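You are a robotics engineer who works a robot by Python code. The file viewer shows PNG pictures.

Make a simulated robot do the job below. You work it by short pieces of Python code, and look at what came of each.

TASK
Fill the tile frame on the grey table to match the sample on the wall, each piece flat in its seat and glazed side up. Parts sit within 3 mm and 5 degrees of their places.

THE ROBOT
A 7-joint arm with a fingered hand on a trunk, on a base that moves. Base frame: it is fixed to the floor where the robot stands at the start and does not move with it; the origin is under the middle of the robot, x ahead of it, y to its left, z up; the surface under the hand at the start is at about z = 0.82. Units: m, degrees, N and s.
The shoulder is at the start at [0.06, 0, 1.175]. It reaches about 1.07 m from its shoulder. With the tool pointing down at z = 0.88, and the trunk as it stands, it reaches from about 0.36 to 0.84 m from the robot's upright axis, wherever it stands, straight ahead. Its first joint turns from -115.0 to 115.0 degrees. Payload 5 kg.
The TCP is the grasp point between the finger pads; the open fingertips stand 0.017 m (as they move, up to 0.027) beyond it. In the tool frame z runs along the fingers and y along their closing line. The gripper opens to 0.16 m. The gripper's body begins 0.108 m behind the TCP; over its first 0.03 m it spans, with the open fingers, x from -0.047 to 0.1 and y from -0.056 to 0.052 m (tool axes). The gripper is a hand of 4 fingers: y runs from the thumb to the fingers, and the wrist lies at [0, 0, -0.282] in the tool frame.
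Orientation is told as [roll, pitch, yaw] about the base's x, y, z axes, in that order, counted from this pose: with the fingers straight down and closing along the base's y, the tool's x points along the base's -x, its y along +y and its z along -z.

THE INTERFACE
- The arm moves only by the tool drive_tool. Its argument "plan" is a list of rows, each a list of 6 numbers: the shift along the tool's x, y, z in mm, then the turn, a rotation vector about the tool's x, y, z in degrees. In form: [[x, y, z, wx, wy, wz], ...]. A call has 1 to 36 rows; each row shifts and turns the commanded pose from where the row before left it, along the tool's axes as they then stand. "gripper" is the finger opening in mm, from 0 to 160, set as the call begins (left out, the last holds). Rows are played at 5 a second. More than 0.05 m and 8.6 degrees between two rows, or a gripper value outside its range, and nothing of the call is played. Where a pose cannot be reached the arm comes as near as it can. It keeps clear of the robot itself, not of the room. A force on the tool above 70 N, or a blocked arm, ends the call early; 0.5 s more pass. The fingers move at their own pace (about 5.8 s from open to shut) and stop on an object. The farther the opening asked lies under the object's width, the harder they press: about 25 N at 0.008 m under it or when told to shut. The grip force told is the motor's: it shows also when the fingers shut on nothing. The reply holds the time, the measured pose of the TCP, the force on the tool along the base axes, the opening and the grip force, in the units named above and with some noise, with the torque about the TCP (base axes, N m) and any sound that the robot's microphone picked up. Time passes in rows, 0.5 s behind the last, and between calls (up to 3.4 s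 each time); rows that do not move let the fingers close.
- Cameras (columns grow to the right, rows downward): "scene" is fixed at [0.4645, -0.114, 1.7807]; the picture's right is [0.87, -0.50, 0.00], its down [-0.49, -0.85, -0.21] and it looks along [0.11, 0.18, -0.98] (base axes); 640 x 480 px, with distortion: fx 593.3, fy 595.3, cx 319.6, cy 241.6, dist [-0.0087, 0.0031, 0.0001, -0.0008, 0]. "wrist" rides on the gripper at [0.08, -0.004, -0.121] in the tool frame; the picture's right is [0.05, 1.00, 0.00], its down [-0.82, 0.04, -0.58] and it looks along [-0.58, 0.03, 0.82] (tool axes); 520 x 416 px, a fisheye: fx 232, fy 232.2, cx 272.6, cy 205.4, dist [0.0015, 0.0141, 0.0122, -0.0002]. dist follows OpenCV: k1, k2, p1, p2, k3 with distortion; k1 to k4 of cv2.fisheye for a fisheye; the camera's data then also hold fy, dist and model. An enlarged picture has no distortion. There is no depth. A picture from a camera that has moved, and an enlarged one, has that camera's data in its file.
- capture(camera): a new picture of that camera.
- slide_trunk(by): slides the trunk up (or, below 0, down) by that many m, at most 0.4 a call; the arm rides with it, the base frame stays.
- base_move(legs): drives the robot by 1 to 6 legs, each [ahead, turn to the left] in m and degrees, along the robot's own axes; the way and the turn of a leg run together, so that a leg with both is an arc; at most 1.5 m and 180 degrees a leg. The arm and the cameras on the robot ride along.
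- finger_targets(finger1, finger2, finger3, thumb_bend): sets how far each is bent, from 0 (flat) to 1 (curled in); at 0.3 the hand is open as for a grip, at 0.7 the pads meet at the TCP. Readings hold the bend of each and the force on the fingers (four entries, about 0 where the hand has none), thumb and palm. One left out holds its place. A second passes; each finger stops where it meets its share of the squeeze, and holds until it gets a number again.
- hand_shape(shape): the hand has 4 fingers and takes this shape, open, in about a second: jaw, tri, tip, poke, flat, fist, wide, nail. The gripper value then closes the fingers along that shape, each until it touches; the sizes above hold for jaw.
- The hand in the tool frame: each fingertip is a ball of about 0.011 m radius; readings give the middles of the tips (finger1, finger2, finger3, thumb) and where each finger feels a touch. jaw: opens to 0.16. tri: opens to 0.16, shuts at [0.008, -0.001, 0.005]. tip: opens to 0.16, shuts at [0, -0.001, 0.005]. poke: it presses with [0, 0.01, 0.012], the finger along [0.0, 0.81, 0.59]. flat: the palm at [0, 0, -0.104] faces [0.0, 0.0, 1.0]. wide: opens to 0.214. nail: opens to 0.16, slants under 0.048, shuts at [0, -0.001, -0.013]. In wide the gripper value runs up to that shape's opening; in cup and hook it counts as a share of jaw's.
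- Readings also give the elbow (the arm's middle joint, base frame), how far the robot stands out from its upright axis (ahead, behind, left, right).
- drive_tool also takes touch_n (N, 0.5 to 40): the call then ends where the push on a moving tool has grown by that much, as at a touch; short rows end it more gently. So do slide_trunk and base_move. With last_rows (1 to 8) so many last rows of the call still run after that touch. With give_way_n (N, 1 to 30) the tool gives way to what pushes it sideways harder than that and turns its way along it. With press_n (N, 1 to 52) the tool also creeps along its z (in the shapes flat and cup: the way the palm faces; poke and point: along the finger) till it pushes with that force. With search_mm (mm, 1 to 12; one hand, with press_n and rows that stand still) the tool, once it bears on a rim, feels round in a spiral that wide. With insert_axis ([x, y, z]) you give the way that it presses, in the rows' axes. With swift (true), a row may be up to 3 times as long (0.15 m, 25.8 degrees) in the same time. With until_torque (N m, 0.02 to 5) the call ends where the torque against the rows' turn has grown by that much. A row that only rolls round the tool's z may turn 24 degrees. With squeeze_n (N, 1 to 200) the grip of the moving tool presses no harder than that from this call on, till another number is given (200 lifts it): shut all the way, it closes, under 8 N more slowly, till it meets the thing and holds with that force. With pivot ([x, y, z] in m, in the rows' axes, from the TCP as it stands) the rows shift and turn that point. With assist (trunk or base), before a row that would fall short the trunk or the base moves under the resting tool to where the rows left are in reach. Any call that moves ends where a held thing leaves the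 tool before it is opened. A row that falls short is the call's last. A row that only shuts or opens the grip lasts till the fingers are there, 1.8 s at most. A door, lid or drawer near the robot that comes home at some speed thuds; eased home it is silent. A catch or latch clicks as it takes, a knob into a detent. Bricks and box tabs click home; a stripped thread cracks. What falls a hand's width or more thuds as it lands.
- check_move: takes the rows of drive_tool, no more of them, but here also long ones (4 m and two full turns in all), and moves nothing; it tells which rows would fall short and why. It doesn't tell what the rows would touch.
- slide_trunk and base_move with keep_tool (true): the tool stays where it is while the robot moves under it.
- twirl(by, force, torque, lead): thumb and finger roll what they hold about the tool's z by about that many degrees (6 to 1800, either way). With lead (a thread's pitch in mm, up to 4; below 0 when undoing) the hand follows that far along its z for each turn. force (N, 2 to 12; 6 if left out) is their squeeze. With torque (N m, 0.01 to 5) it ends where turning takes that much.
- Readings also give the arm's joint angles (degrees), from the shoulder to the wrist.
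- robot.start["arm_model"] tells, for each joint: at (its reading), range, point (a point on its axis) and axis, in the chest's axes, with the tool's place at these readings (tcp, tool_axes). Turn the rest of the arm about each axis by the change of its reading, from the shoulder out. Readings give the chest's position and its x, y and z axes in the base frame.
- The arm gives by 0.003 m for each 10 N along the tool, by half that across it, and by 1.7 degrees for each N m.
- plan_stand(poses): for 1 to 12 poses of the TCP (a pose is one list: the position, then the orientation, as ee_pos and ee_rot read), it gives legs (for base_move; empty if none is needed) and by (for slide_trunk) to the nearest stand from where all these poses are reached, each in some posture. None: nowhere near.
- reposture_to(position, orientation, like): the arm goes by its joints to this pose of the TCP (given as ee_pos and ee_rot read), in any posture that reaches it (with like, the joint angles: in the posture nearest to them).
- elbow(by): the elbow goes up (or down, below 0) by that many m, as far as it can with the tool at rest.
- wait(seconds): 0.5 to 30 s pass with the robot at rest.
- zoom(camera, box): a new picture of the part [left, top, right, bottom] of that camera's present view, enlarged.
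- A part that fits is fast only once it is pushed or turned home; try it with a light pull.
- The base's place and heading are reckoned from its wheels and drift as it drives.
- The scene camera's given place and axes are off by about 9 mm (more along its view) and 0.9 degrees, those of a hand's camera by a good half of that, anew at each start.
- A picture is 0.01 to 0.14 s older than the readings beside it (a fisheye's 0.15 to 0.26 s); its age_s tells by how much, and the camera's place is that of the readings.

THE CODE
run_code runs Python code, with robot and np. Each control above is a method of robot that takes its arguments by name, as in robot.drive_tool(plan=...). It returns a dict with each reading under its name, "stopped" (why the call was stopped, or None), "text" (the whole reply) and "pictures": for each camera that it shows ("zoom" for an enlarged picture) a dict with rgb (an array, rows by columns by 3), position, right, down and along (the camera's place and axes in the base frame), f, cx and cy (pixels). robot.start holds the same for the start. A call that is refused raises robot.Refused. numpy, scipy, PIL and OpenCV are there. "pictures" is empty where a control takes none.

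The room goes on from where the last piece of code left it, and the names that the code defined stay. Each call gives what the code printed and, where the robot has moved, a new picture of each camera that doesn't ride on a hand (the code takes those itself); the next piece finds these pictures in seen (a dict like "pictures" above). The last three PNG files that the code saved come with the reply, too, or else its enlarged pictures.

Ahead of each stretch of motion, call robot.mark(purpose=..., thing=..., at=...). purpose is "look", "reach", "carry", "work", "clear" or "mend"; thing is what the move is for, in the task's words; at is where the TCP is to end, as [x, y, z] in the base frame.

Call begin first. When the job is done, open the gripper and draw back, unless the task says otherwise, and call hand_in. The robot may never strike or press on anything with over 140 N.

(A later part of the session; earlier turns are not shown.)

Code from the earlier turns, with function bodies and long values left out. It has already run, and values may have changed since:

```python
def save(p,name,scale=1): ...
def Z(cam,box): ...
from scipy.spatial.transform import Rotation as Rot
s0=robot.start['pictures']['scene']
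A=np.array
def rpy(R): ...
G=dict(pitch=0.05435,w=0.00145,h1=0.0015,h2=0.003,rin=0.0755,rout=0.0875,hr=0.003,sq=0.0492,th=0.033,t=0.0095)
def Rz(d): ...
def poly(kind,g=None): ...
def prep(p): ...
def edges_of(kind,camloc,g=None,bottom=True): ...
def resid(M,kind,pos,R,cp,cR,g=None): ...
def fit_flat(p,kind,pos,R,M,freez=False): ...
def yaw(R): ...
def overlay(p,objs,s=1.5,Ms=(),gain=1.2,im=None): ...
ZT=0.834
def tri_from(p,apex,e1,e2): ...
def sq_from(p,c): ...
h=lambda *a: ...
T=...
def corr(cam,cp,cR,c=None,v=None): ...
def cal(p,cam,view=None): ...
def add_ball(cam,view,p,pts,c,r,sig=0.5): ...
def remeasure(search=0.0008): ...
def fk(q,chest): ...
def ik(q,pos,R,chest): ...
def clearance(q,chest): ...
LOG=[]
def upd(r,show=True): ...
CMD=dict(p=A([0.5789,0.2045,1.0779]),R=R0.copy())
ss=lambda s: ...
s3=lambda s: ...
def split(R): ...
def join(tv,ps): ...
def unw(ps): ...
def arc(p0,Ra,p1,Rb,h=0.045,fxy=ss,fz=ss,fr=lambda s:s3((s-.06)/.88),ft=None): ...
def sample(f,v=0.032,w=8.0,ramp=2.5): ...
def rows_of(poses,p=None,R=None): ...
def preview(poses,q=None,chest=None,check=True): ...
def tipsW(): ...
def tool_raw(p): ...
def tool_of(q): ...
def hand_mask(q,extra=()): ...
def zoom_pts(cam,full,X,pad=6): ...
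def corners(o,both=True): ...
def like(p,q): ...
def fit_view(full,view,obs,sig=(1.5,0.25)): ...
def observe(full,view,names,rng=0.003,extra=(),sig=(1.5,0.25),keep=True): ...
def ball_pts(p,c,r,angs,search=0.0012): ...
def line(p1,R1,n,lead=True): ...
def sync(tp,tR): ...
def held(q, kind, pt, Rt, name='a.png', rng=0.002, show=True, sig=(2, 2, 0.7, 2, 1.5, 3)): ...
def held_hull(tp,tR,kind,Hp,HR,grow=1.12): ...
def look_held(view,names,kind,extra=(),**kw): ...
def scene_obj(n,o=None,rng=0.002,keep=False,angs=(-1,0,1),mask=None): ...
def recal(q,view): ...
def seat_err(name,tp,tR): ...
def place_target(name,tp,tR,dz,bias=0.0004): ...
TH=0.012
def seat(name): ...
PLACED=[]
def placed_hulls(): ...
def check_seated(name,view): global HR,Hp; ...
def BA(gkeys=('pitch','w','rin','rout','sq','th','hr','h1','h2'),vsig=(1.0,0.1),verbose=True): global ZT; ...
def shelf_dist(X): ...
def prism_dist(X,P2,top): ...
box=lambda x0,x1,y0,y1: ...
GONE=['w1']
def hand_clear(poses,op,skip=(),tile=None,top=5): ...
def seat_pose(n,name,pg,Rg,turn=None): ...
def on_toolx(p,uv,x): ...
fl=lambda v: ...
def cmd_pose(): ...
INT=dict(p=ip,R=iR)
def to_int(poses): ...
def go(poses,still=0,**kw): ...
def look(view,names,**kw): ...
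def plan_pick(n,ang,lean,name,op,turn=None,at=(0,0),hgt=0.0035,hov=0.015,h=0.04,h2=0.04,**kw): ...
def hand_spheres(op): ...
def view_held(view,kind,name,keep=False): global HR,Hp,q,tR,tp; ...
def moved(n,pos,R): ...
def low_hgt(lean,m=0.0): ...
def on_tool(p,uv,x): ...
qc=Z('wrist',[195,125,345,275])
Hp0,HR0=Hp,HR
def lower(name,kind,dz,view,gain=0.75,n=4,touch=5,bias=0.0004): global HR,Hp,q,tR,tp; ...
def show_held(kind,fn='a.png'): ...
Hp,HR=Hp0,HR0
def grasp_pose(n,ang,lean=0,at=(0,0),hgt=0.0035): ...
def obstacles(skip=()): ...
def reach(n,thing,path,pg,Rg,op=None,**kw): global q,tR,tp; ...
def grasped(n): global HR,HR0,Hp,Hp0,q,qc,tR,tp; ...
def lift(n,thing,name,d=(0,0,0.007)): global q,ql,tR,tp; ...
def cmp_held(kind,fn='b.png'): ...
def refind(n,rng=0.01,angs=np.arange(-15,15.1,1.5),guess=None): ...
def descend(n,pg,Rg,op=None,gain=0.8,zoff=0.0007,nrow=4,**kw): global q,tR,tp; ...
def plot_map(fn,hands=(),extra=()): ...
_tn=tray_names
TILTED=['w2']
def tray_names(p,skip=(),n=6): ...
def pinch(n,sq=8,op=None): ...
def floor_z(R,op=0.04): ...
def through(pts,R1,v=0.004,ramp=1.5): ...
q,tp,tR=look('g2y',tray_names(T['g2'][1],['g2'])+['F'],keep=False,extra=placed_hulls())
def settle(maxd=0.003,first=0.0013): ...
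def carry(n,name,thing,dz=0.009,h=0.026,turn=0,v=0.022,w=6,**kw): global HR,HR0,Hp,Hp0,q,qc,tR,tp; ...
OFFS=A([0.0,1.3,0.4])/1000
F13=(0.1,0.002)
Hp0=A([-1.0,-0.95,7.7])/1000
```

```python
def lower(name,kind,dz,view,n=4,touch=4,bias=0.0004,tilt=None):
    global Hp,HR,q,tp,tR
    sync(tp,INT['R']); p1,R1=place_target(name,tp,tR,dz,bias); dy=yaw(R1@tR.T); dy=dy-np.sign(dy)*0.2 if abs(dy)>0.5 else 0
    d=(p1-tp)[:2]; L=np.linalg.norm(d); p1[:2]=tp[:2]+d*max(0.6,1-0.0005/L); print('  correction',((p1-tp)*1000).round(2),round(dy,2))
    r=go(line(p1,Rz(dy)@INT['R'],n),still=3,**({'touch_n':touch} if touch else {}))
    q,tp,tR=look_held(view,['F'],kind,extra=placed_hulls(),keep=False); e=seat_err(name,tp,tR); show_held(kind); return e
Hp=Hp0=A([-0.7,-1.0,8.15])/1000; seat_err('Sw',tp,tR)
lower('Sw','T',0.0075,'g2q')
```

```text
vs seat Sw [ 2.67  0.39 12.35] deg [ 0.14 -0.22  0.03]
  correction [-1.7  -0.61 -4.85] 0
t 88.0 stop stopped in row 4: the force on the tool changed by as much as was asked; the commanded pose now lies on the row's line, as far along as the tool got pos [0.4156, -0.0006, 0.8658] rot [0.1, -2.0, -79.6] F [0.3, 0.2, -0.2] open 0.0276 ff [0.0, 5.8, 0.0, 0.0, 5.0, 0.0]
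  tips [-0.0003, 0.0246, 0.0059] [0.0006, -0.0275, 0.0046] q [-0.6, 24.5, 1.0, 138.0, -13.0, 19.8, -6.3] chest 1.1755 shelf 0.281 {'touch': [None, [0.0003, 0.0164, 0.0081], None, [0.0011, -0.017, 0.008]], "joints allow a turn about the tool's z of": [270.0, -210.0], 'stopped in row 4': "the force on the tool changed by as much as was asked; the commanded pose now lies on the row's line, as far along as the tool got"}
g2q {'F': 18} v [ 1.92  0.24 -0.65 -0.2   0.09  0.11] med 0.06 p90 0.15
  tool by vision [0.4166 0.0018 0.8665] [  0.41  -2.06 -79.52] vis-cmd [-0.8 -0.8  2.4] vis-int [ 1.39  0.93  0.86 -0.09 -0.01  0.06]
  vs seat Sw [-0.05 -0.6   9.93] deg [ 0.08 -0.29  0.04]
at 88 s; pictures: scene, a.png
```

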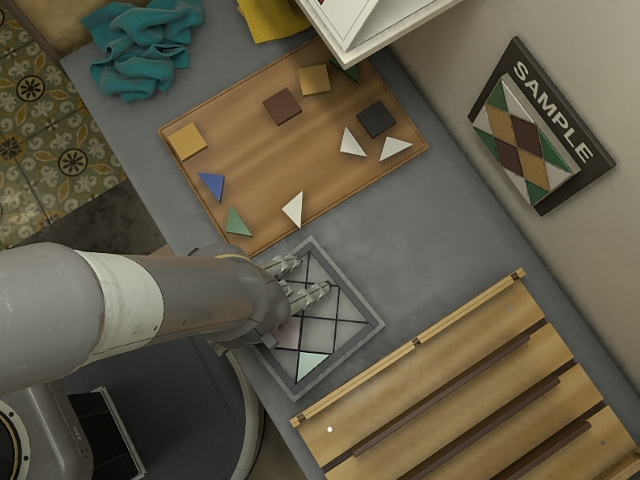

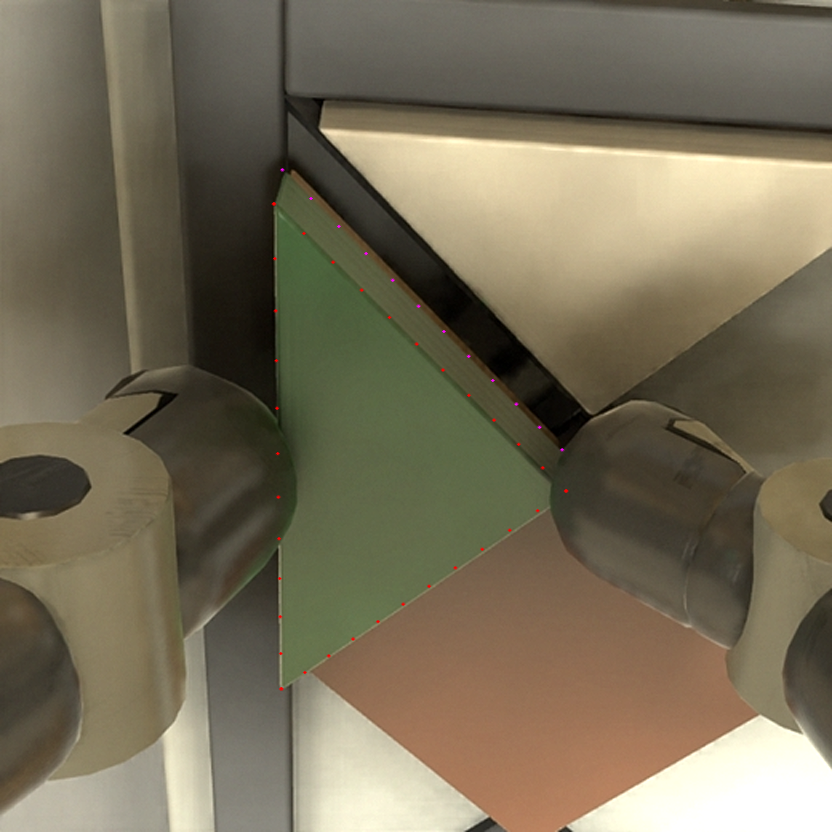

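```python
def tilt_target(name,ang,hz,bias=0.0003):
    sp,sR=seat(name); e=A([-G['th']/2,0,-TH]); Rt=sR@Rot.from_euler('y',-ang,degrees=True).as_matrix()
    pos=sp+sR@(e+[bias,0,hz])-Rt@e; R1=Rt@HR.T; return pos-R1@Hp,R1
def edge_err(name):
    sp,sR=seat(name); P=((poly('T' if len(name)==2 else 'S')-[0,0,TH])@HR.T+Hp)@tR.T+tp; L=(P-sp)@sR; Q=poly('T' if len(name)==2 else 'S')-[0,0,TH]
    print('  bottom corners vs seat',[((l-Q[np.linalg.norm(Q-l,axis=1).argmin()])*1000).round(1).tolist() for l in L])
def lower_tilt(name,ang,hz,view,n=5,bias=0.0003):
    global q,tp,tR
    sync(tp,tR); p1,R1=tilt_target(name,ang,hz,bias); print('  move',((p1-tp)*1000).round(1),rpy(R1).round(1)); path=line(p1,R1,n,lead=False)
    txt=robot.check_move(plan=rows_of(path))['text']; assert txt.startswith('every row is in reach'),txt
    hand_clear(path,0.029); go(path,still=3,touch_n=6)
    q,tp,tR=look_held(view,['F'],'T',extra=placed_hulls(),keep=False); edge_err(name); show_held('T')
lower_tilt('Sw',9.5,0.0036,'g2r')
```

```text
move [-3.2  0.1 -3.8] [  9.6  -2.2 -79.9]
  clear: frame -0.1(thn@4), Ws 1.0(f2n@4), S 1.9(f2n@0), rimR 50.2(f13@0), tray 51.1(f13@0)
t 89.8 stop None pos [0.4118, 0.0009, 0.8629] rot [9.3, -2.2, -79.9] F [-0.2, -0.2, -0.1] open 0.0274 ff [0.0, 5.5, 0.1, 0.1, 5.0, 0.0]
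  tips [-0.0003, 0.0246, 0.0059] [0.0006, -0.0275, 0.0046] q [-1.4, 22.6, -0.8, 145.6, -9.6, 2.4, -1.4] chest 1.1755 shelf 0.325 {'mean force': [0.15, 0.04, -0.03], 'touch': [None, [-0.0008, 0.0171, 0.0082], None, [-0.0007, -0.0178, 0.0083]], "joints allow a turn about the tool's z of": [270.0, -240.0]}
g2r {'F': 21} v [ 1.45 -0.9   0.38 -0.05 -0.12  0.2 ] med 0.06 p90 0.28
  tool by vision [0.4129 0.0025 0.8629] [  9.51  -2.23 -79.95] vis-cmd [-0.5  0.6  0.2] vis-int [ 0.92  1.51  1.07 -0.13  0.1   0.03]
  bottom corners vs seat [[-0.5, 0.6, 9.2], [-0.1, 0.7, 3.8], [-0.1, 0.7, 3.8]]
at 90 s; pictures: scene, a.png
```

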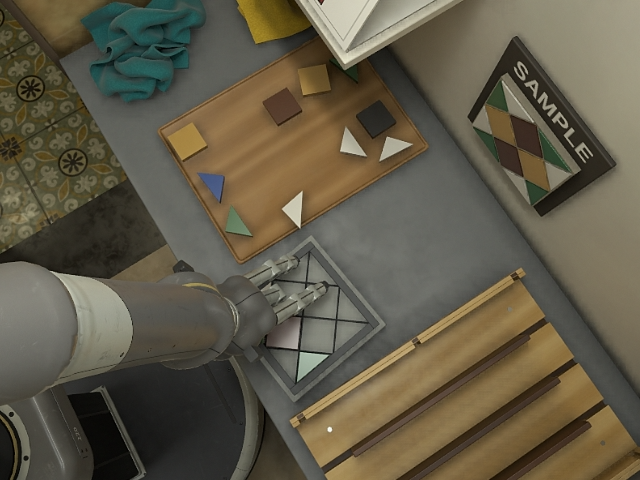

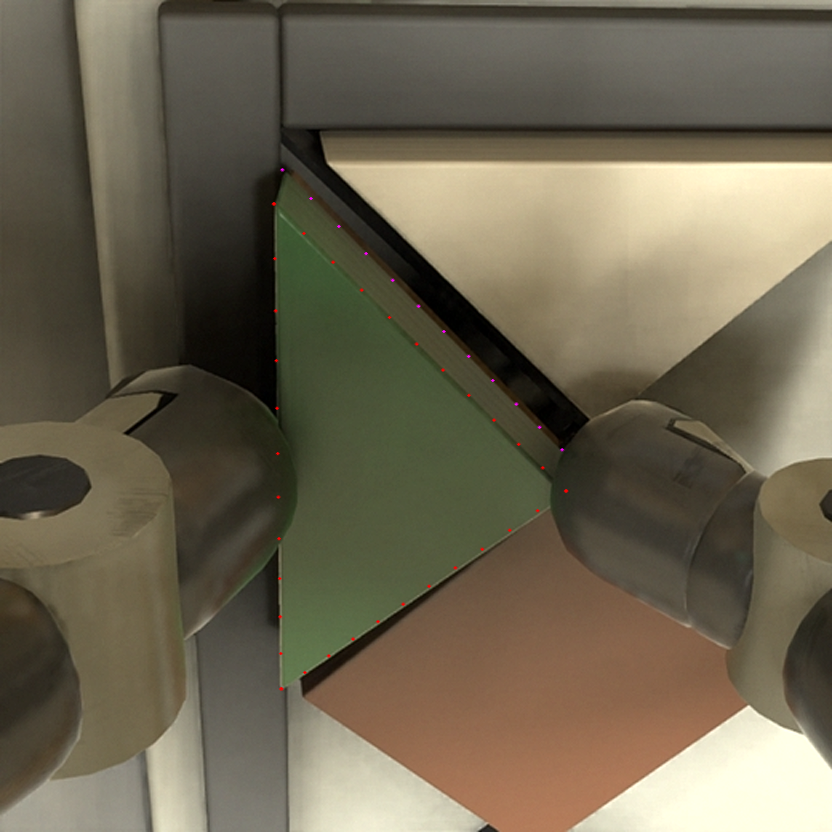

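```python
def release(name,thing,op):
    global q,tp,tR
    robot.mark(purpose='clear',thing=thing,at=fl(tp)); go([],still=2,gripper=op); q,tp,tR=check_seated(name,name+'v')
release('Sw','green triangle tile',41)
```

```text
t 91.2 stop None pos [0.4118, 0.001, 0.8629] rot [9.3, -2.2, -79.9] F [0.0, 0.0, -0.4] open 0.0406 ff [0.1, 0.1, 0.1, 0.0, 0.0, 0.1]
  tips [-0.0007, 0.0306, 0.0067] [0.0002, -0.0331, 0.0042] q [-1.4, 22.6, -0.8, 145.6, -9.6, 2.5, -1.4] chest 1.1755 shelf 0.325 {'mean force': [0.03, -0.03, 0.36], "joints allow a turn about the tool's z of": [270.0, -240.0]}
Swv {'F': 22} v [ 1.61 -1.03  0.63 -0.09 -0.13  0.19] med 0.06 p90 0.24
  tool by vision [0.4131 0.0025 0.8627] [  9.48  -2.27 -79.94] vis-cmd [-0.3  0.6  0. ] vis-int [ 1.1   1.5   0.88 -0.18  0.12  0.03]
  held: edges 3 shift [-0.91  0.59  1.11 -0.7  -0.42 -0.13] res [0.   0.01 0.01 0.   0.   0.01] in tool [-0.53 -0.64 13.31]
  vs seat Sw [-0.91  0.59  1.11] deg [-0.7  -0.42 -0.13]
at 91 s; pictures: scene, a.png
```

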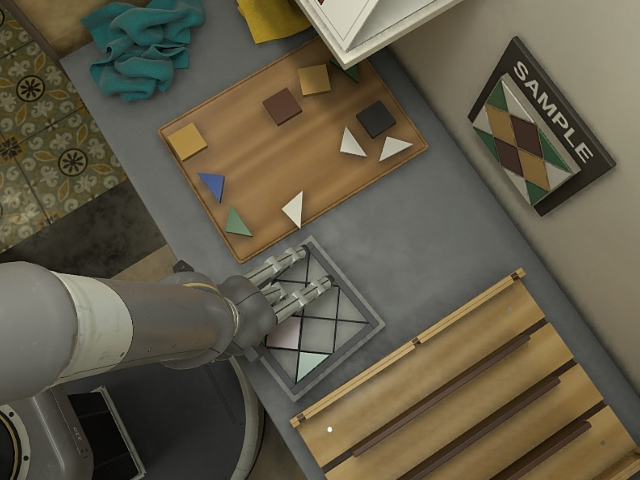

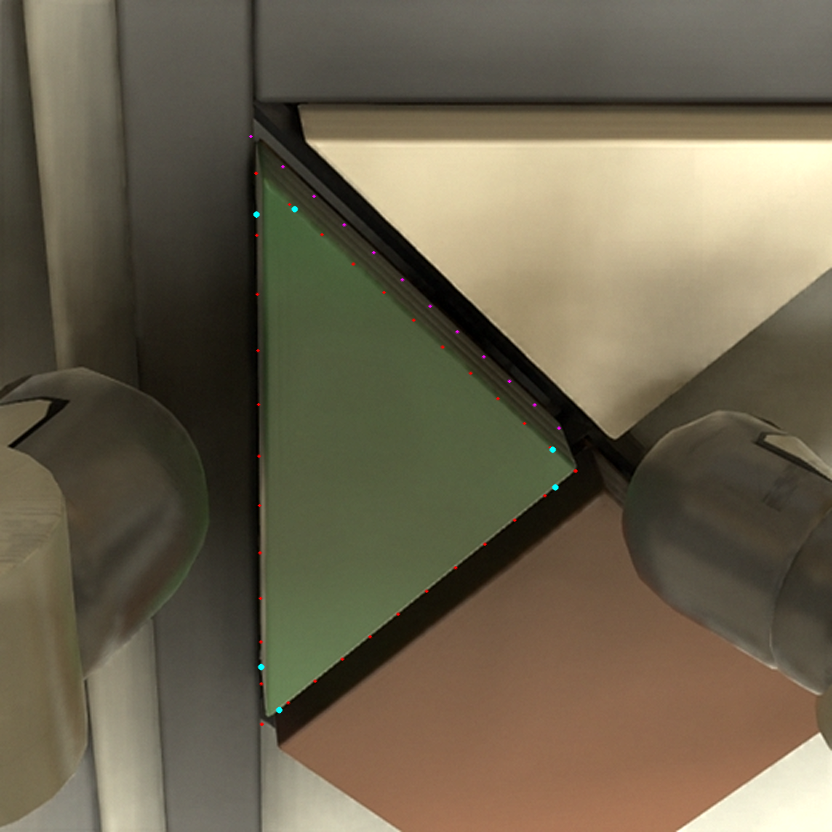

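```python
k,pos,R=T['w2']; W2=['T',pos+[0,0,0.002]+R@[0.00033,0.00036,-0.0008],R@Rot.from_rotvec(np.radians([3.0,3.1,-0.13])).as_matrix()]
print((corners(W2)[:3,2]-ZT)*1000)
ps,Rs,pc,M=scene_obj('w2',W2); save(overlay(pc,[W2],1.3,[M]),'b.png')
T['w2'][1][:2]=W2[1][:2]
def pick_plan(n,ang,lean,name,op,turn=None,at=(0,0),h=0.04,up=0.0,**kw):
    global F13
    pg,Rg=grasp_pose(n,ang,lean,at,0); hg=floor_z(Rg,op)-pg[2]+up; F13=(0.1,0.002)
    sync(INT['p']+OFFT,INT['R']); return plan_pick(n,ang,lean,name,op,turn=turn,at=at,hgt=hg,h=h,hov=0.018-up,**kw)
OFFT=A([0.0,0.7,0.8])/1000
pg,Rg,path=pick_plan('w2',180,(0,0.3),'Nw',0.041,h=0.032)
plot_map('c.png',[(pg,Rg,0.041)])
```

```text
[0.3159 3.7913 0.3769]
  scene w2 3 d mm [ 0.3  -0.05  0.  ] dyaw -0.10
grasp [0.5477 0.1344 0.845 ] [   0.3    0.  -121.9]
11 rows; shelf min 0.107 end 0.108 q [-22.  38.  -8. 111.  -1.  37.  31.]
every row is in reach
fingertips at the last pose, as now bent (base frame): [[0.668, 0.094, 0.877], [0.574, 0.118, 0.856], [0.636, 0.044, 0.877], [0.52, 0.151, 0.858]]
  clear: w2 13.3(f2@9), Sw 14.1(th@0), rimR 14.7(f2n@9), frame 15.7(thn@0), Ws 17.1(thn@1)
  clear: tray 0.0(thn@0), rimR 0.4(f2n2@0), w2 3.8(f2@0), g1 36.4(thn2@0), frame 37.8(f2@0)
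place [0.5288 0.0208 0.8556] [  0.3   0.  -80.2]
10 rows; shelf min 0.108 end 0.185 q [ -1.  34.   2. 118. -10.  32. -14.]
  clear: frame 11.3(tile@6), rimR 32.7(tile@0), tray 36.9(tile@0), Ws 37.4(thn2@6), S 37.5(thn2@6)
  clear: frame -0.3(thn@0), rimR 35.7(f13@0), Ws 35.7(thn2@0), S 35.8(thn2@0), tray 36.8(f13@0)
at 91 s; pictures: scene, b.png, c.png
```

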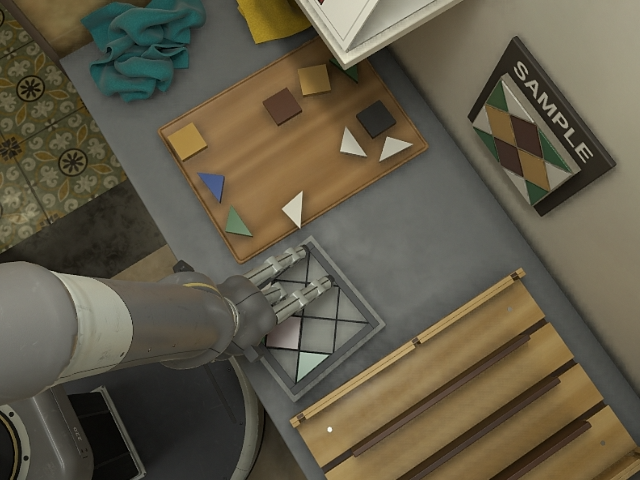

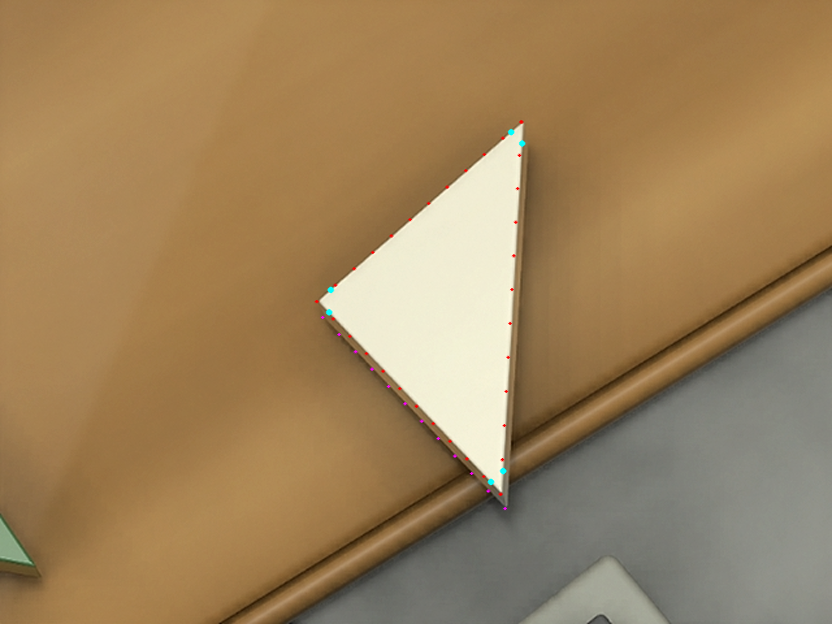

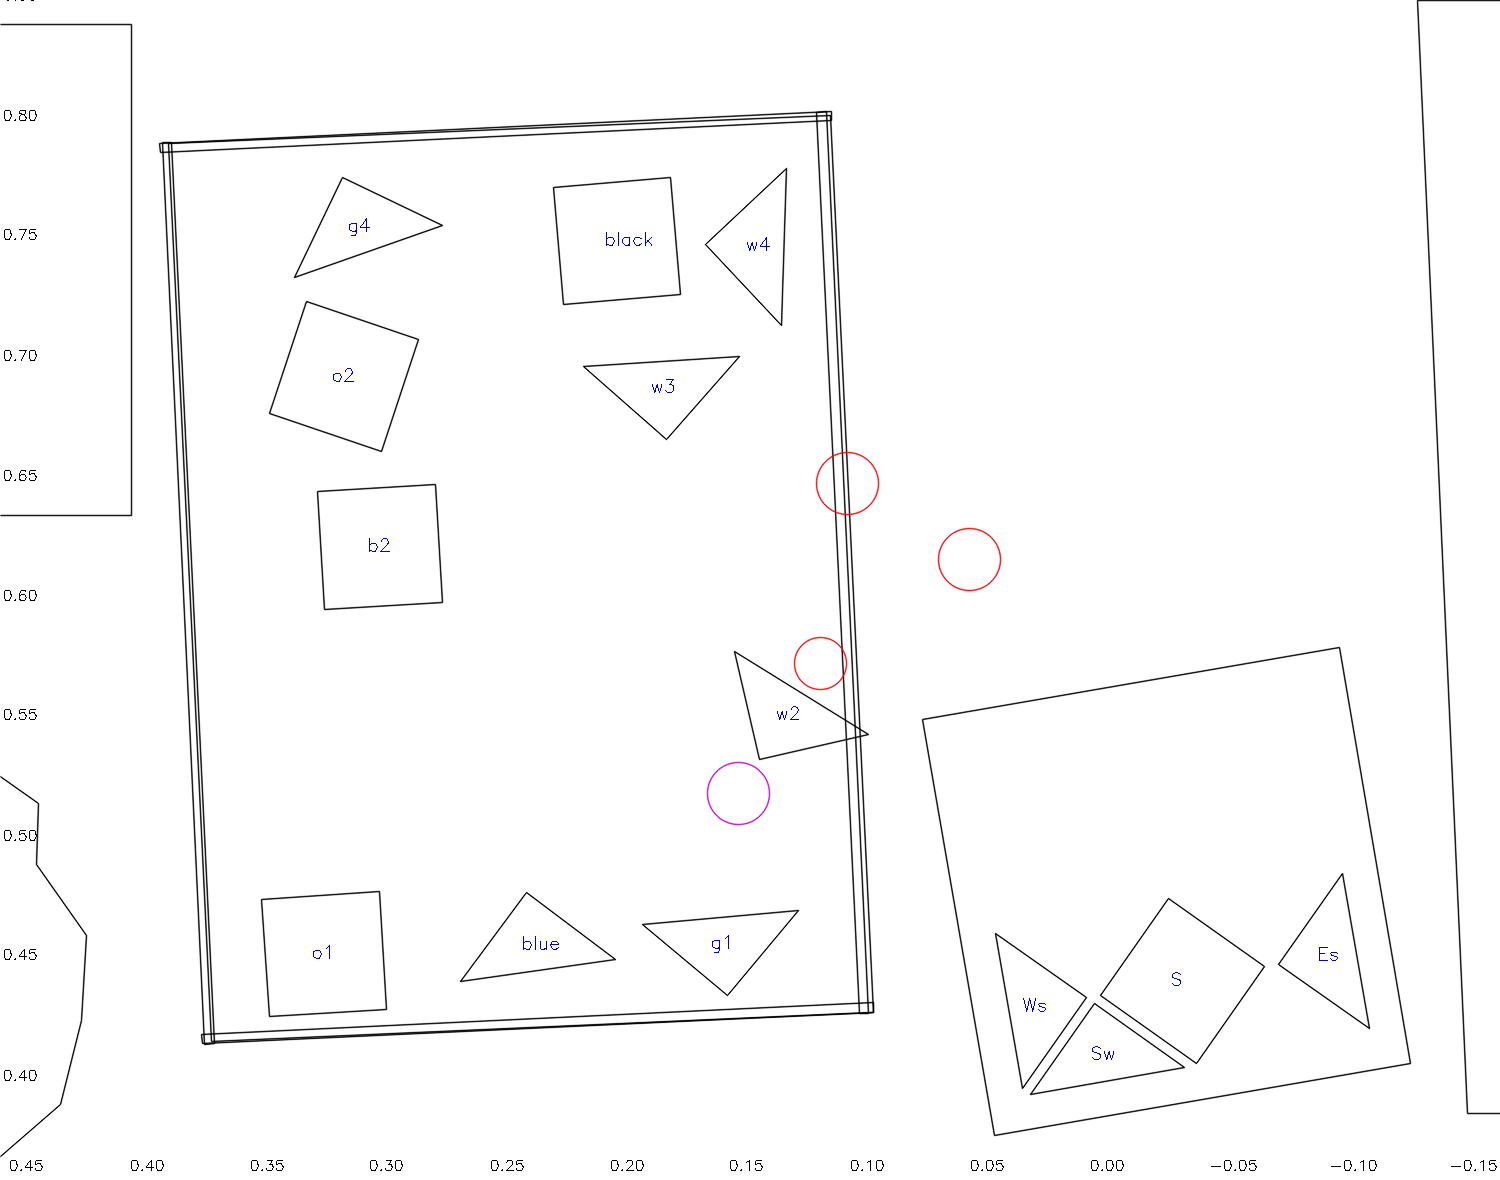

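```python
pg,Rg,path=pick_plan('w2',180,(0,0.3),'Nw',0.041,h=0.032,at=(0.0008,0))
def tray_names(p,skip=(),n=6): return _tn(p,list(skip)+TILTED,n)
def refs(p,skip=()): return tray_names(p,skip)+(['F'] if p[1]<0.24 and p[0]<0.66 else [])
def reach(n,thing,path,pg,Rg,op=None,**kw):
    global q,tp,tR
    robot.mark(purpose='reach',thing=thing,at=fl(pg))
    r=go(path,still=3,**({'gripper':op} if op else {}),**kw); assert not r['stopped']
    q,tp,tR=look(n+'h%d'%len(LOG),refs(pg),extra=placed_hulls()); print('  hover error mm',((tp-pg)*1000).round(1))
    assert np.linalg.norm(tp-CMD['p'])<0.004
def descend(n,pg,Rg,op=None,down=0.0005,nrow=4,**kw):
    global q,tp,tR
    sync([tp[0],tp[1],(INT['p'][2]+OFFT[2])*0.6+tp[2]*0.4],INT['R']); p1=pg-[0,0,down]; d=(pg-tp)[:2]; L=np.linalg.norm(d); p1[:2]=tp[:2]+d*max(0.6,1-0.0005/L)
    r=go(line(p1,Rg,nrow),still=2,**({'gripper':op} if op else {}),**kw)
    q,tp,tR=look(n+'g',refs(pg),keep=False,extra=placed_hulls()); k,pos,R=T[n]
    print('  tile in tool',(tR.T@(pos-tp)*1000).round(2),'apex',(tR.T@(corners(T[n])[0]-tp)*1000).round(2),'err',(tR.T@(tp-pg)*1000).round(2))
    return r['finger forces'][4]>0.25
reach('w2','white triangle tile',path,pg,Rg)
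def frame_pic(fn='b.png'):
    p=cal(zoom_pts('scene',cal(s0,'scene'),corners(T['F']),pad=2),'scene'); save(overlay(p,[('T' if len(n)==2 else 'S',*seat(n)) for n in PLACED],1.8,gain=1.1),fn)
frame_pic(); scene_obj('Sw',('T',*seat('Sw')))
print(descend('w2',pg,Rg))
```

```text
grasp [0.5471 0.1348 0.845 ] [   0.3    0.  -121.9]
11 rows; shelf min 0.107 end 0.108 q [-22.  38.  -8. 111.  -1.  37.  31.]
every row is in reach
fingertips at the last pose, as now bent (base frame): [[0.667, 0.095, 0.877], [0.573, 0.118, 0.856], [0.635, 0.044, 0.877], [0.519, 0.152, 0.858]]
  clear: w2 12.9(f2@9), Sw 14.1(th@0), rimR 14.8(f2n@9), frame 15.7(thn@0), Ws 17.1(thn@1)
  clear: tray 0.0(thn@0), rimR 0.6(f13@0), w2 3.0(f2@0), g1 35.8(thn2@0), frame 37.8(f2@0)
place [0.528  0.0206 0.8556] [  0.3   0.  -80.2]
10 rows; shelf min 0.109 end 0.186 q [ -1.  34.   2. 118. -10.  32. -14.]
  clear: frame 11.3(tile@6), rimR 32.7(tile@0), tray 36.9(tile@0), Ws 36.9(thn2@6), S 37.0(thn2@6)
  clear: frame -0.3(thn@0), Ws 35.2(thn2@0), S 35.2(thn2@0), rimR 35.8(f13@0), tray 36.9(f13@0)
t 94.1 stop None pos [0.5469, 0.1328, 0.8614] rot [0.4, -0.1, -122.0] F [-0.3, 0.0, -0.2] open 0.0412 ff [0.0, 0.0, 0.0, 0.1, 0.0, 0.1]
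  tips [-0.0007, 0.0306, 0.0067] [0.0002, -0.0331, 0.0042] q [-22.0, 37.6, -7.9, 111.3, -0.6, 36.4, 30.9] chest 1.1755 shelf 0.109 {'mean force': [-0.19, 0.03, 0.03], "joints allow a turn about the tool's z of": [220.0, -250.0]}
w2h55 {'blue': 3, 'w3': 3, 'w4': 3, 'o1': 3, 'F': 23} v [-0.13  1.16  0.46 -0.02  0.03  0.11] med 0.05 p90 0.17
  tool by vision [0.5478 0.1328 0.862 ] [   0.44   -0.01 -122.06] vis-cmd [ 0.8 -2.  -1. ] vis-int [ 0.77 -1.33 -0.17 -0.08 -0.11 -0.14]
  hover error mm [ 0.8 -2.  17. ]
  scene Sw 2 d mm [-0.64 -0.71  0.  ] dyaw 0.03
t 95.4 stop None pos [0.5462, 0.1351, 0.844] rot [0.4, -0.1, -122.0] F [0.1, 0.8, 1.2] open 0.0411 ff [0.0, 0.0, 0.0, 0.0, 0.1, 0.0]
  tips [-0.0006, 0.0306, 0.0057] [0.0002, -0.0331, 0.0042] q [-22.0, 39.7, -7.5, 111.1, 0.3, 34.3, 31.5] chest 1.1756 shelf 0.115 {'mean force': [0.36, -0.2, 0.26], "joints allow a turn about the tool's z of": [210.0, -250.0]}
w2g {'blue': 3, 'w3': 3, 'w4': 2, 'o1': 1, 'F': 20} v [-0.66  0.49  0.62  0.01  0.07  0.07] med 0.03 p90 0.14
  tool by vision [0.5468 0.136  0.8451] [   0.45    0.   -121.98] vis-cmd [-0.4  1.7  0.6] vis-int [ 0.36  0.32  1.01 -0.07 -0.12 -0.06]
  tile in tool [-0.88  1.    7.3 ] apex [ -0.9  -15.33   7.18] err [ 0.88 -0.83 -0.1 ]
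False
at 95 s; pictures: scene, b.png
```

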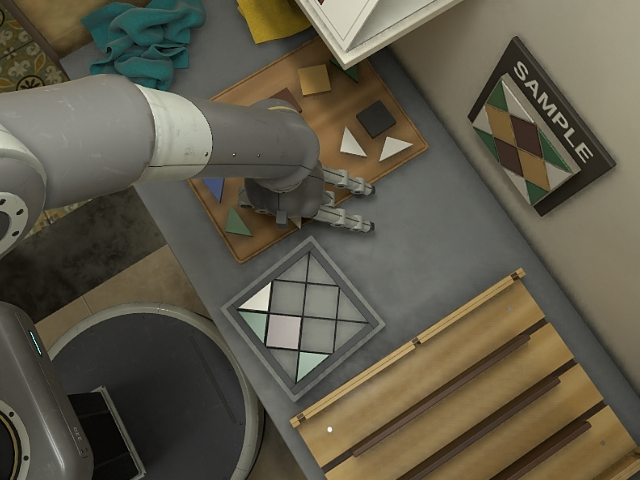

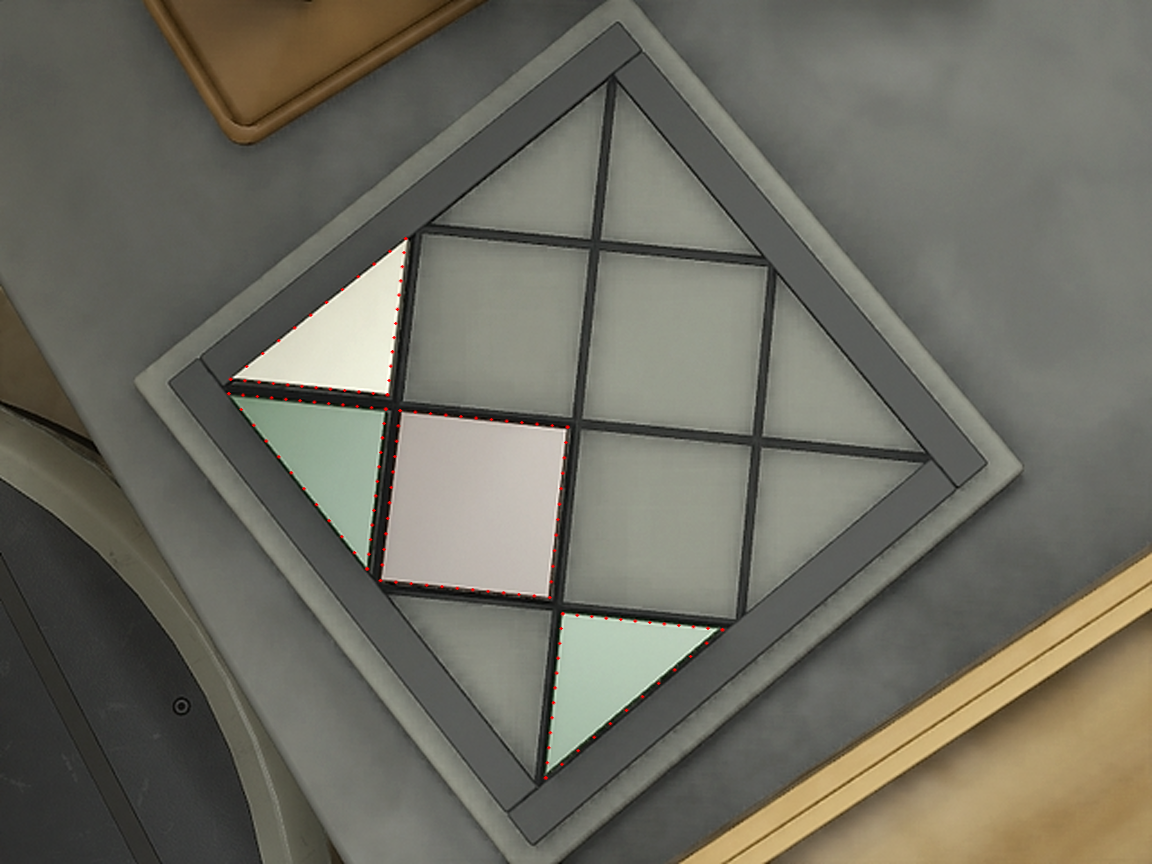

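```python
settle(first=0.0006)
Tw2=T['w2']; T['w2']=W2
ff=pinch('w2',5)
if ff[1]>3 and ff[4]>3: lift('w2','white triangle tile','Nw',d=(0,0,0.008))
```

```text
t 96.5 stop None pos [0.546, 0.1351, 0.8438] rot [0.3, 0.0, -122.1] F [-0.7, -0.1, 2.6] open 0.0417 ff [0.1, 0.6, 0.1, 0.0, 2.1, 0.0]
  tips [-0.0006, 0.0306, 0.0057] [0.0002, -0.0331, 0.0042] q [-21.9, 39.7, -7.5, 111.1, 0.3, 34.3, 31.4] chest 1.1756 shelf 0.115 {'mean force': [-0.52, -0.51, 2.36], 'touch': [None, [0.0013, 0.0295, 0.0189], None, [0.0018, -0.0373, 0.0185]], "joints allow a turn about the tool's z of": [210.0, -250.0]}
t 98.0 stop None pos [0.5448, 0.1373, 0.8455] rot [0.1, -0.1, -122.0] F [-1.4, 1.2, 4.1] open 0.0262 ff [0.0, 5.8, 0.0, 0.0, 9.5, 0.0]
  tips [-0.0008, 0.0235, 0.0069] [0.0003, -0.0267, 0.0054] q [-21.8, 39.6, -7.3, 111.1, 0.4, 34.6, 31.3] chest 1.1756 shelf 0.114 {'mean force': [-1.21, 0.83, 4.38], 'touch': [None, [0.0001, 0.0164, 0.0069], None, [-0.0002, -0.0233, 0.0124]], "joints allow a turn about the tool's z of": [210.0, -250.0]}
[0.18, 0.63, 0.18, 0.63] 5.5
w2c {'blue': 3, 'w3': 3, 'w4': 2, 'o1': 2, 'F': 21} v [ 0.62  1.29 -0.19  0.05 -0.02  0.13] med 0.05 p90 0.14
  tool by vision [0.5458 0.1367 0.8455] [   0.12    0.02 -122.06] vis-cmd [-0.7  1.   2. ] vis-int [-0.68  1.    1.99  0.11  0.15 -0.13]
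  held: edges 3 shift [ 3.34 -0.56  0.07  0.06  0.   -0.31] res [0.07 0.1  0.1  0.14 0.12 0.04] in tool [-0.35 -1.06  6.62]
t 99.1 stop None pos [0.5458, 0.136, 0.8512] rot [0.4, -0.1, -122.0] F [0.0, -0.1, -0.6] open 0.0254 ff [0.0, 6.4, 0.0, 0.0, 6.0, 0.1]
  tips [-0.0008, 0.0235, 0.0069] [0.0003, -0.0267, 0.0054] q [-22.3, 38.7, -7.7, 111.4, 0.0, 35.0, 31.5] chest 1.1755 shelf 0.113 {'mean force': [-0.15, -0.23, -0.52], 'touch': [None, [-0.001, 0.016, 0.0073], None, [0.0004, -0.0168, 0.007]], "joints allow a turn about the tool's z of": [210.0, -250.0]}
[0.22, 0.63, 0.22, 0.63]
w2l {'blue': 3, 'w3': 3, 'w4': 2, 'o1': 3} v [-0.67  1.3   0.09  0.    0.18  0.13] med 0.04 p90 0.08
  tool by vision [0.5456 0.1365 0.8522] [   0.48   -0.04 -122.02] vis-cmd [-0.2 -0.2 -1.3] vis-int [-0.85  0.81  0.67 -0.13 -0.13 -0.09]
  held: edges 3 shift [-0.46 -0.55  0.68  0.23 -0.32  0.03] res [ 0.02 -0.    0.01  0.02  0.01  0.01] in tool [ 0.23 -0.62  5.94]
at 99 s; pictures: scene, a.png, b.png
```

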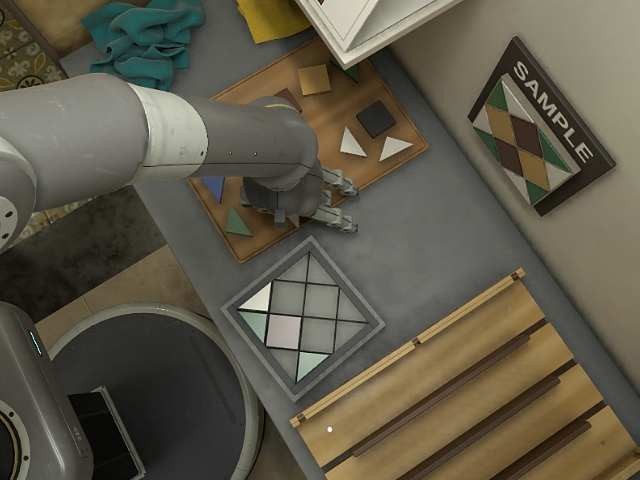

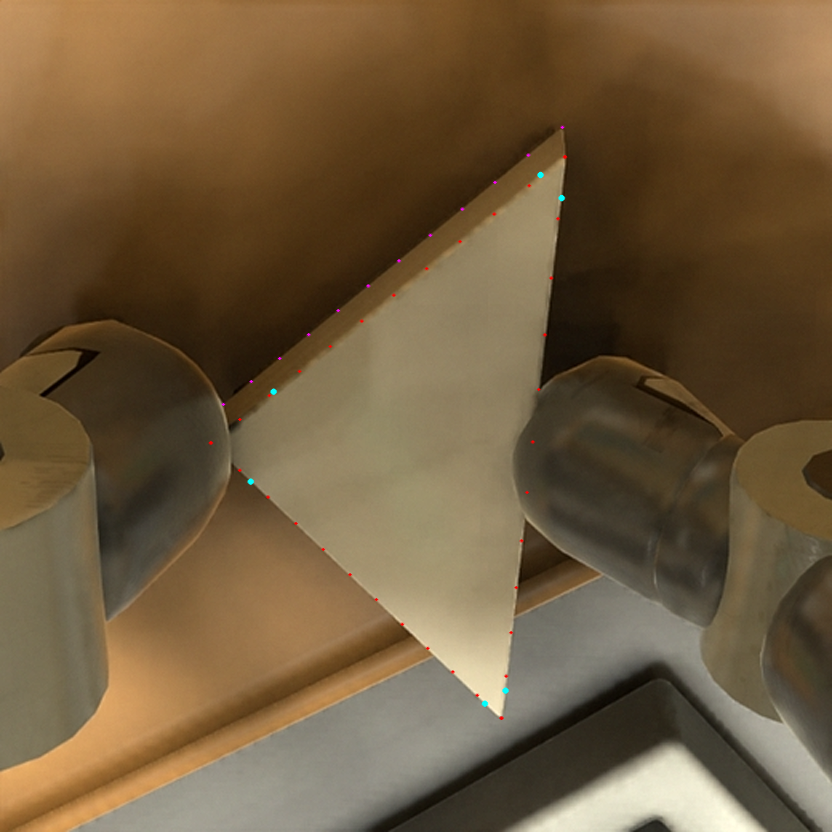

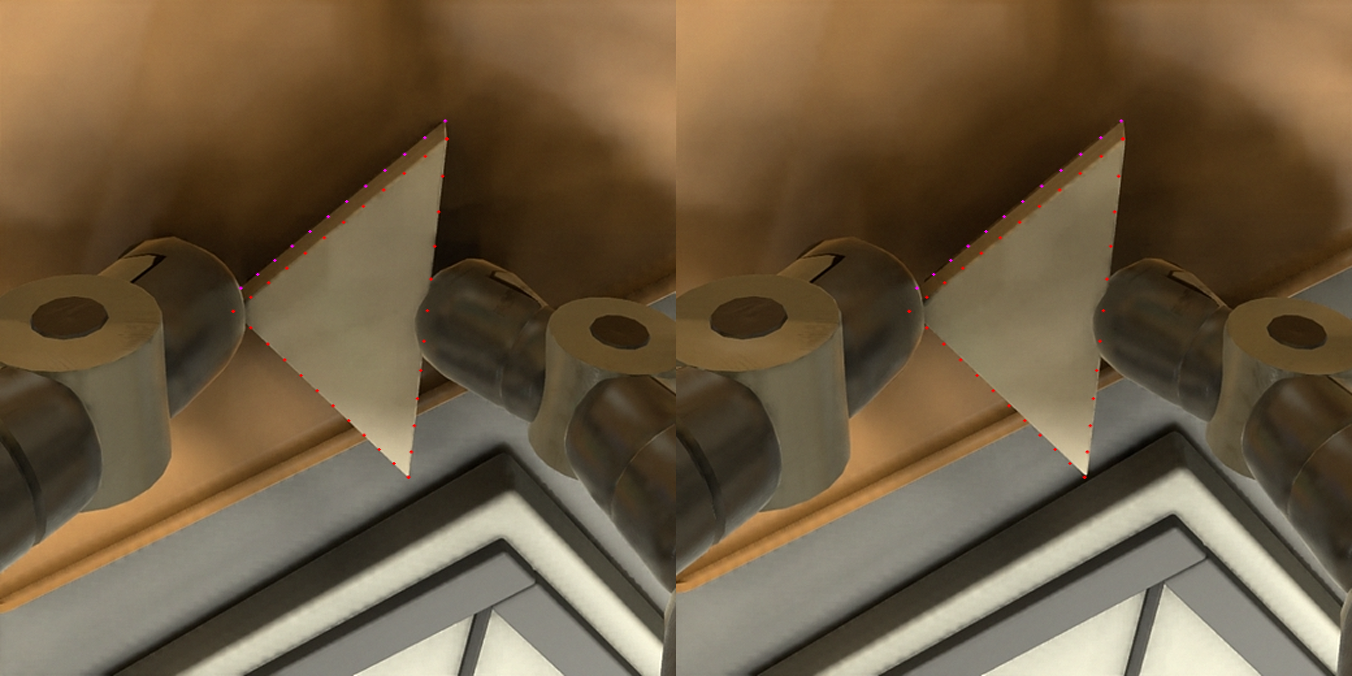

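```python
def full_target(name,dz,Rnow,bias=0.0004):
    sp,sR=seat(name)
    if len(name)==1: sR=Rz(90*round(yaw(Rnow@HR@sR.T)/90))@sR; bias=0
    R1=sR@HR.T; return sp+sR@[bias,0,dz]-R1@Hp,R1
def carry(n,name,thing,dz=0.009,h=0.026,turn=0,v=0.022,w=6,tilt=0,**kw):
    global Hp,HR,Hp0,HR0,q,tp,tR,qc
    kind=T[n][0]; Hp,HR=Hp0,HR0; qc=Z('wrist',[195,125,345,275])
    if n not in GONE: GONE.append(n)
    sync(INT['p']+OFFS,INT['R']); p1,R1=tilt_target(name,tilt,dz) if tilt else full_target(name,dz,Rz(turn)@INT['R'])
    path=sample(arc(CMD['p'],CMD['R'],p1,R1,h=h,**kw),v=v,w=w,ramp=3); preview(path,check=False); hand_clear(path[2:],0.029 if kind=='T' else 0.046,[],(kind,Hp,HR))
    txt=robot.check_move(plan=rows_of(path))['text']; assert txt.startswith('every row is in reach'),txt
    robot.mark(purpose='carry',thing=thing,at=fl(p1-[0,0,0.004]))
    r=go(path,still=3); assert not r['stopped']; print(r['bend'],r['fingertips'])
    q,tp,tR=look_held(n+'p%d'%len(LOG),['F'],kind,extra=placed_hulls()); held(q,kind,Hp0,HR0,sig=(1,1,0.3,0.5,0.5,3)); cmp_held(kind); seat_err(name,tp,tR); edge_err(name)
Hp0=A([-0.2,-0.6,6.7])/1000; OFFS=A([0.8,1.3,0.4])/1000; T['w2']=Tw2
carry('w2','Nw','white triangle tile',dz=0.011,h=0.022)
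```

```text
12 rows; shelf min 0.108 end 0.184 q [  3.  35.   5. 115. -10.  39. -19.]
  clear: frame 4.8(f2n@9), rimR 21.5(f2n@0), tray 25.2(tile@0), Ws 36.9(thn2@9), S 36.9(thn2@9)
t 102.2 stop None pos [0.5284, 0.021, 0.8654] rot [-2.9, 3.0, -80.0] F [0.0, -0.5, -0.1] open 0.0253 ff [0.0, 6.4, 0.0, 0.0, 6.1, 0.1]
  tips [-0.0008, 0.0235, 0.0069] [0.0003, -0.0267, 0.0054] q [2.7, 35.3, 4.4, 115.1, -10.2, 38.5, -18.8] chest 1.1755 shelf 0.184 {'mean force': [-0.09, 0.2, -0.13], 'touch': [None, [-0.0008, 0.0163, 0.0073], None, [0.0, -0.0171, 0.0067]], "joints allow a turn about the tool's z of": [280.0, -190.0]}
[0.22, 0.63, 0.22, 0.63] [[0.0301, 0.1012, 0.0017], [-0.0008, 0.0235, 0.0069], [-0.0297, 0.1013, 0.0021], [0.0003, -0.0267, 0.0054]]
w2p60 {'F': 23} v [ 0.13  0.11 -0.44 -0.    0.03  0.01] med 0.06 p90 0.11
  tool by vision [0.5282 0.0217 0.8659] [ -2.96   2.94 -80.04] vis-cmd [-0.6  1.1 -0.2] vis-int [ 0.25  2.39  0.2  -0.12 -0.06 -0.07]
  held: edges 3 shift [-0.06  0.19 -0.01  0.47 -0.36  0.14] res [-0.02  0.02 -0.06  0.04  0.12 -0.15] in tool [-0.39 -0.54  6.7 ]
  vs seat Nw [ 0.75 -1.15 10.8 ] deg [ 0.13  0.03 -0.07]
  bottom corners vs seat [[0.7, -1.1, 10.8], [0.8, -1.1, 10.9], [0.7, -1.1, 10.7]]
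at 102 s; pictures: scene, a.png, b.png
```

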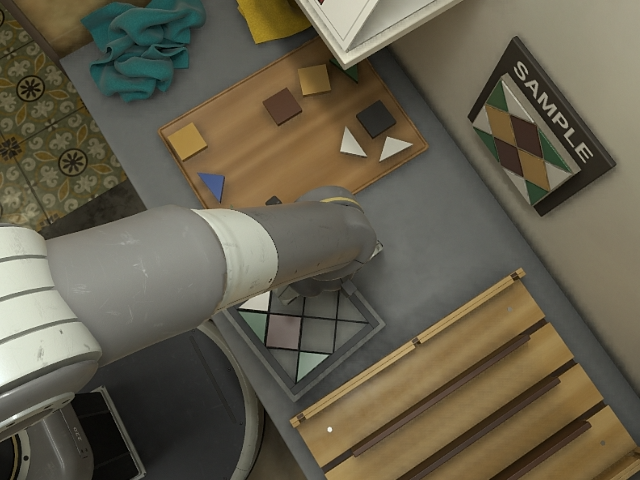

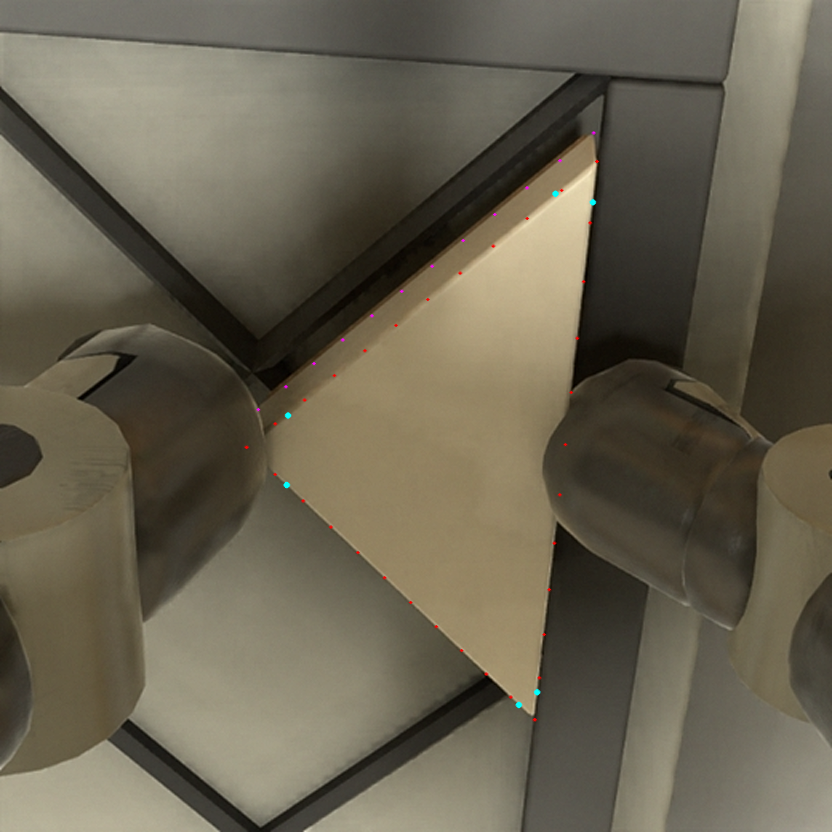

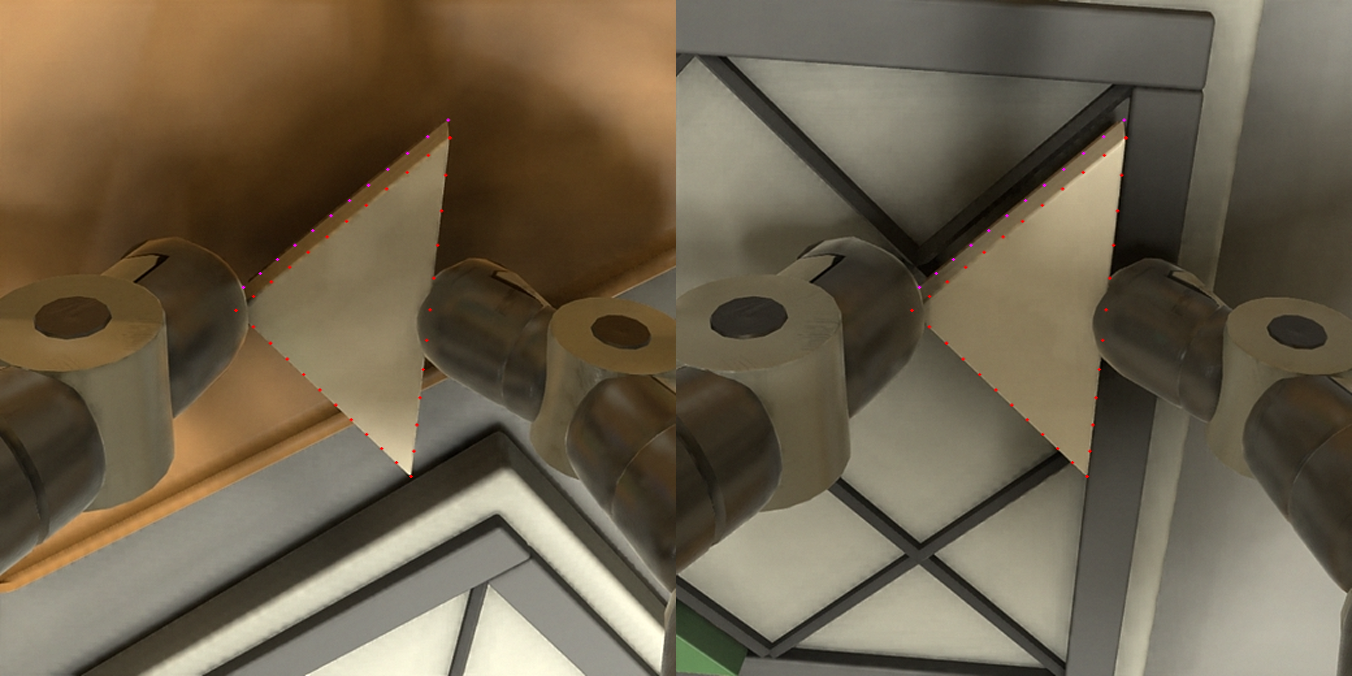

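```python
e,rv=lower('Nw','T',0.0066,'w2q',n=3,touch=6)
def ok_tri(e,rv): return -0.0002<e[0] and (e[0]+abs(e[1]))*0.707<0.0011 and abs(rv[2])<0.7
if ok_tri(e,rv): release('Nw','white triangle tile',41)
```

```text
correction [ 0.33 -0.64 -4.2 ] 0
t 103.6 stop None pos [0.5273, 0.0197, 0.8615] rot [-2.8, 2.9, -80.0] F [-0.1, -0.4, 2.2] open 0.0256 ff [0.1, 8.6, 0.0, 0.0, 6.1, 0.0]
  tips [-0.0008, 0.0235, 0.0069] [0.0003, -0.0267, 0.0054] q [2.8, 35.8, 4.4, 115.1, -10.1, 37.7, -18.6] chest 1.1756 shelf 0.186 {'mean force': [0.23, -0.25, 1.6], 'touch': [None, [-0.0019, 0.0187, 0.01], None, [-0.0002, -0.0179, 0.007]], "joints allow a turn about the tool's z of": [280.0, -190.0]}
w2q {'F': 24} v [-0.44 -0.43 -1.75 -0.02 -0.02  0.09] med 0.06 p90 0.10
  tool by vision [0.5286 0.0205 0.8617] [ -2.82   2.89 -80.06] vis-cmd [ 0.1 -0.5  0. ] vis-int [ 0.31  1.85  0.21 -0.16 -0.2  -0.1 ]
  vs seat Nw [0.56 0.09 6.61] deg [ 0.19  0.17 -0.1 ]
t 105.2 stop None pos [0.5273, 0.0189, 0.8607] rot [-3.1, 2.9, -80.1] F [-0.2, -0.2, -0.5] open 0.0423 ff [0.0, 0.0, 0.0, 0.0, 0.0, 0.0]
  tips [-0.0004, 0.0322, 0.0057] [-0.0004, -0.0335, 0.004] q [2.8, 35.9, 4.4, 115.0, -10.1, 37.8, -18.7] chest 1.1755 shelf 0.186 {'mean force': [-0.09, -0.11, 1.02], "joints allow a turn about the tool's z of": [280.0, -190.0]}
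Nwv {'F': 23} v [ 0.16 -1.7  -0.07 -0.   -0.06  0.04] med 0.06 p90 0.10
  tool by vision [0.5283 0.0206 0.861 ] [ -2.93   2.91 -80.07] vis-cmd [-0.2 -0.4 -0.6] vis-int [ 0.01  1.96 -0.45 -0.15 -0.09 -0.1 ]
  held: edges 3 shift [ 0.61 -0.66  0.54 -0.11  0.53 -0.08] res [ 0.    0.    0.01 -0.   -0.01  0.02] in tool [ 0.1  -0.08 12.12]
  vs seat Nw [ 0.61 -0.66  0.54] deg [-0.11  0.53 -0.08]
at 105 s; pictures: scene, a.png
```

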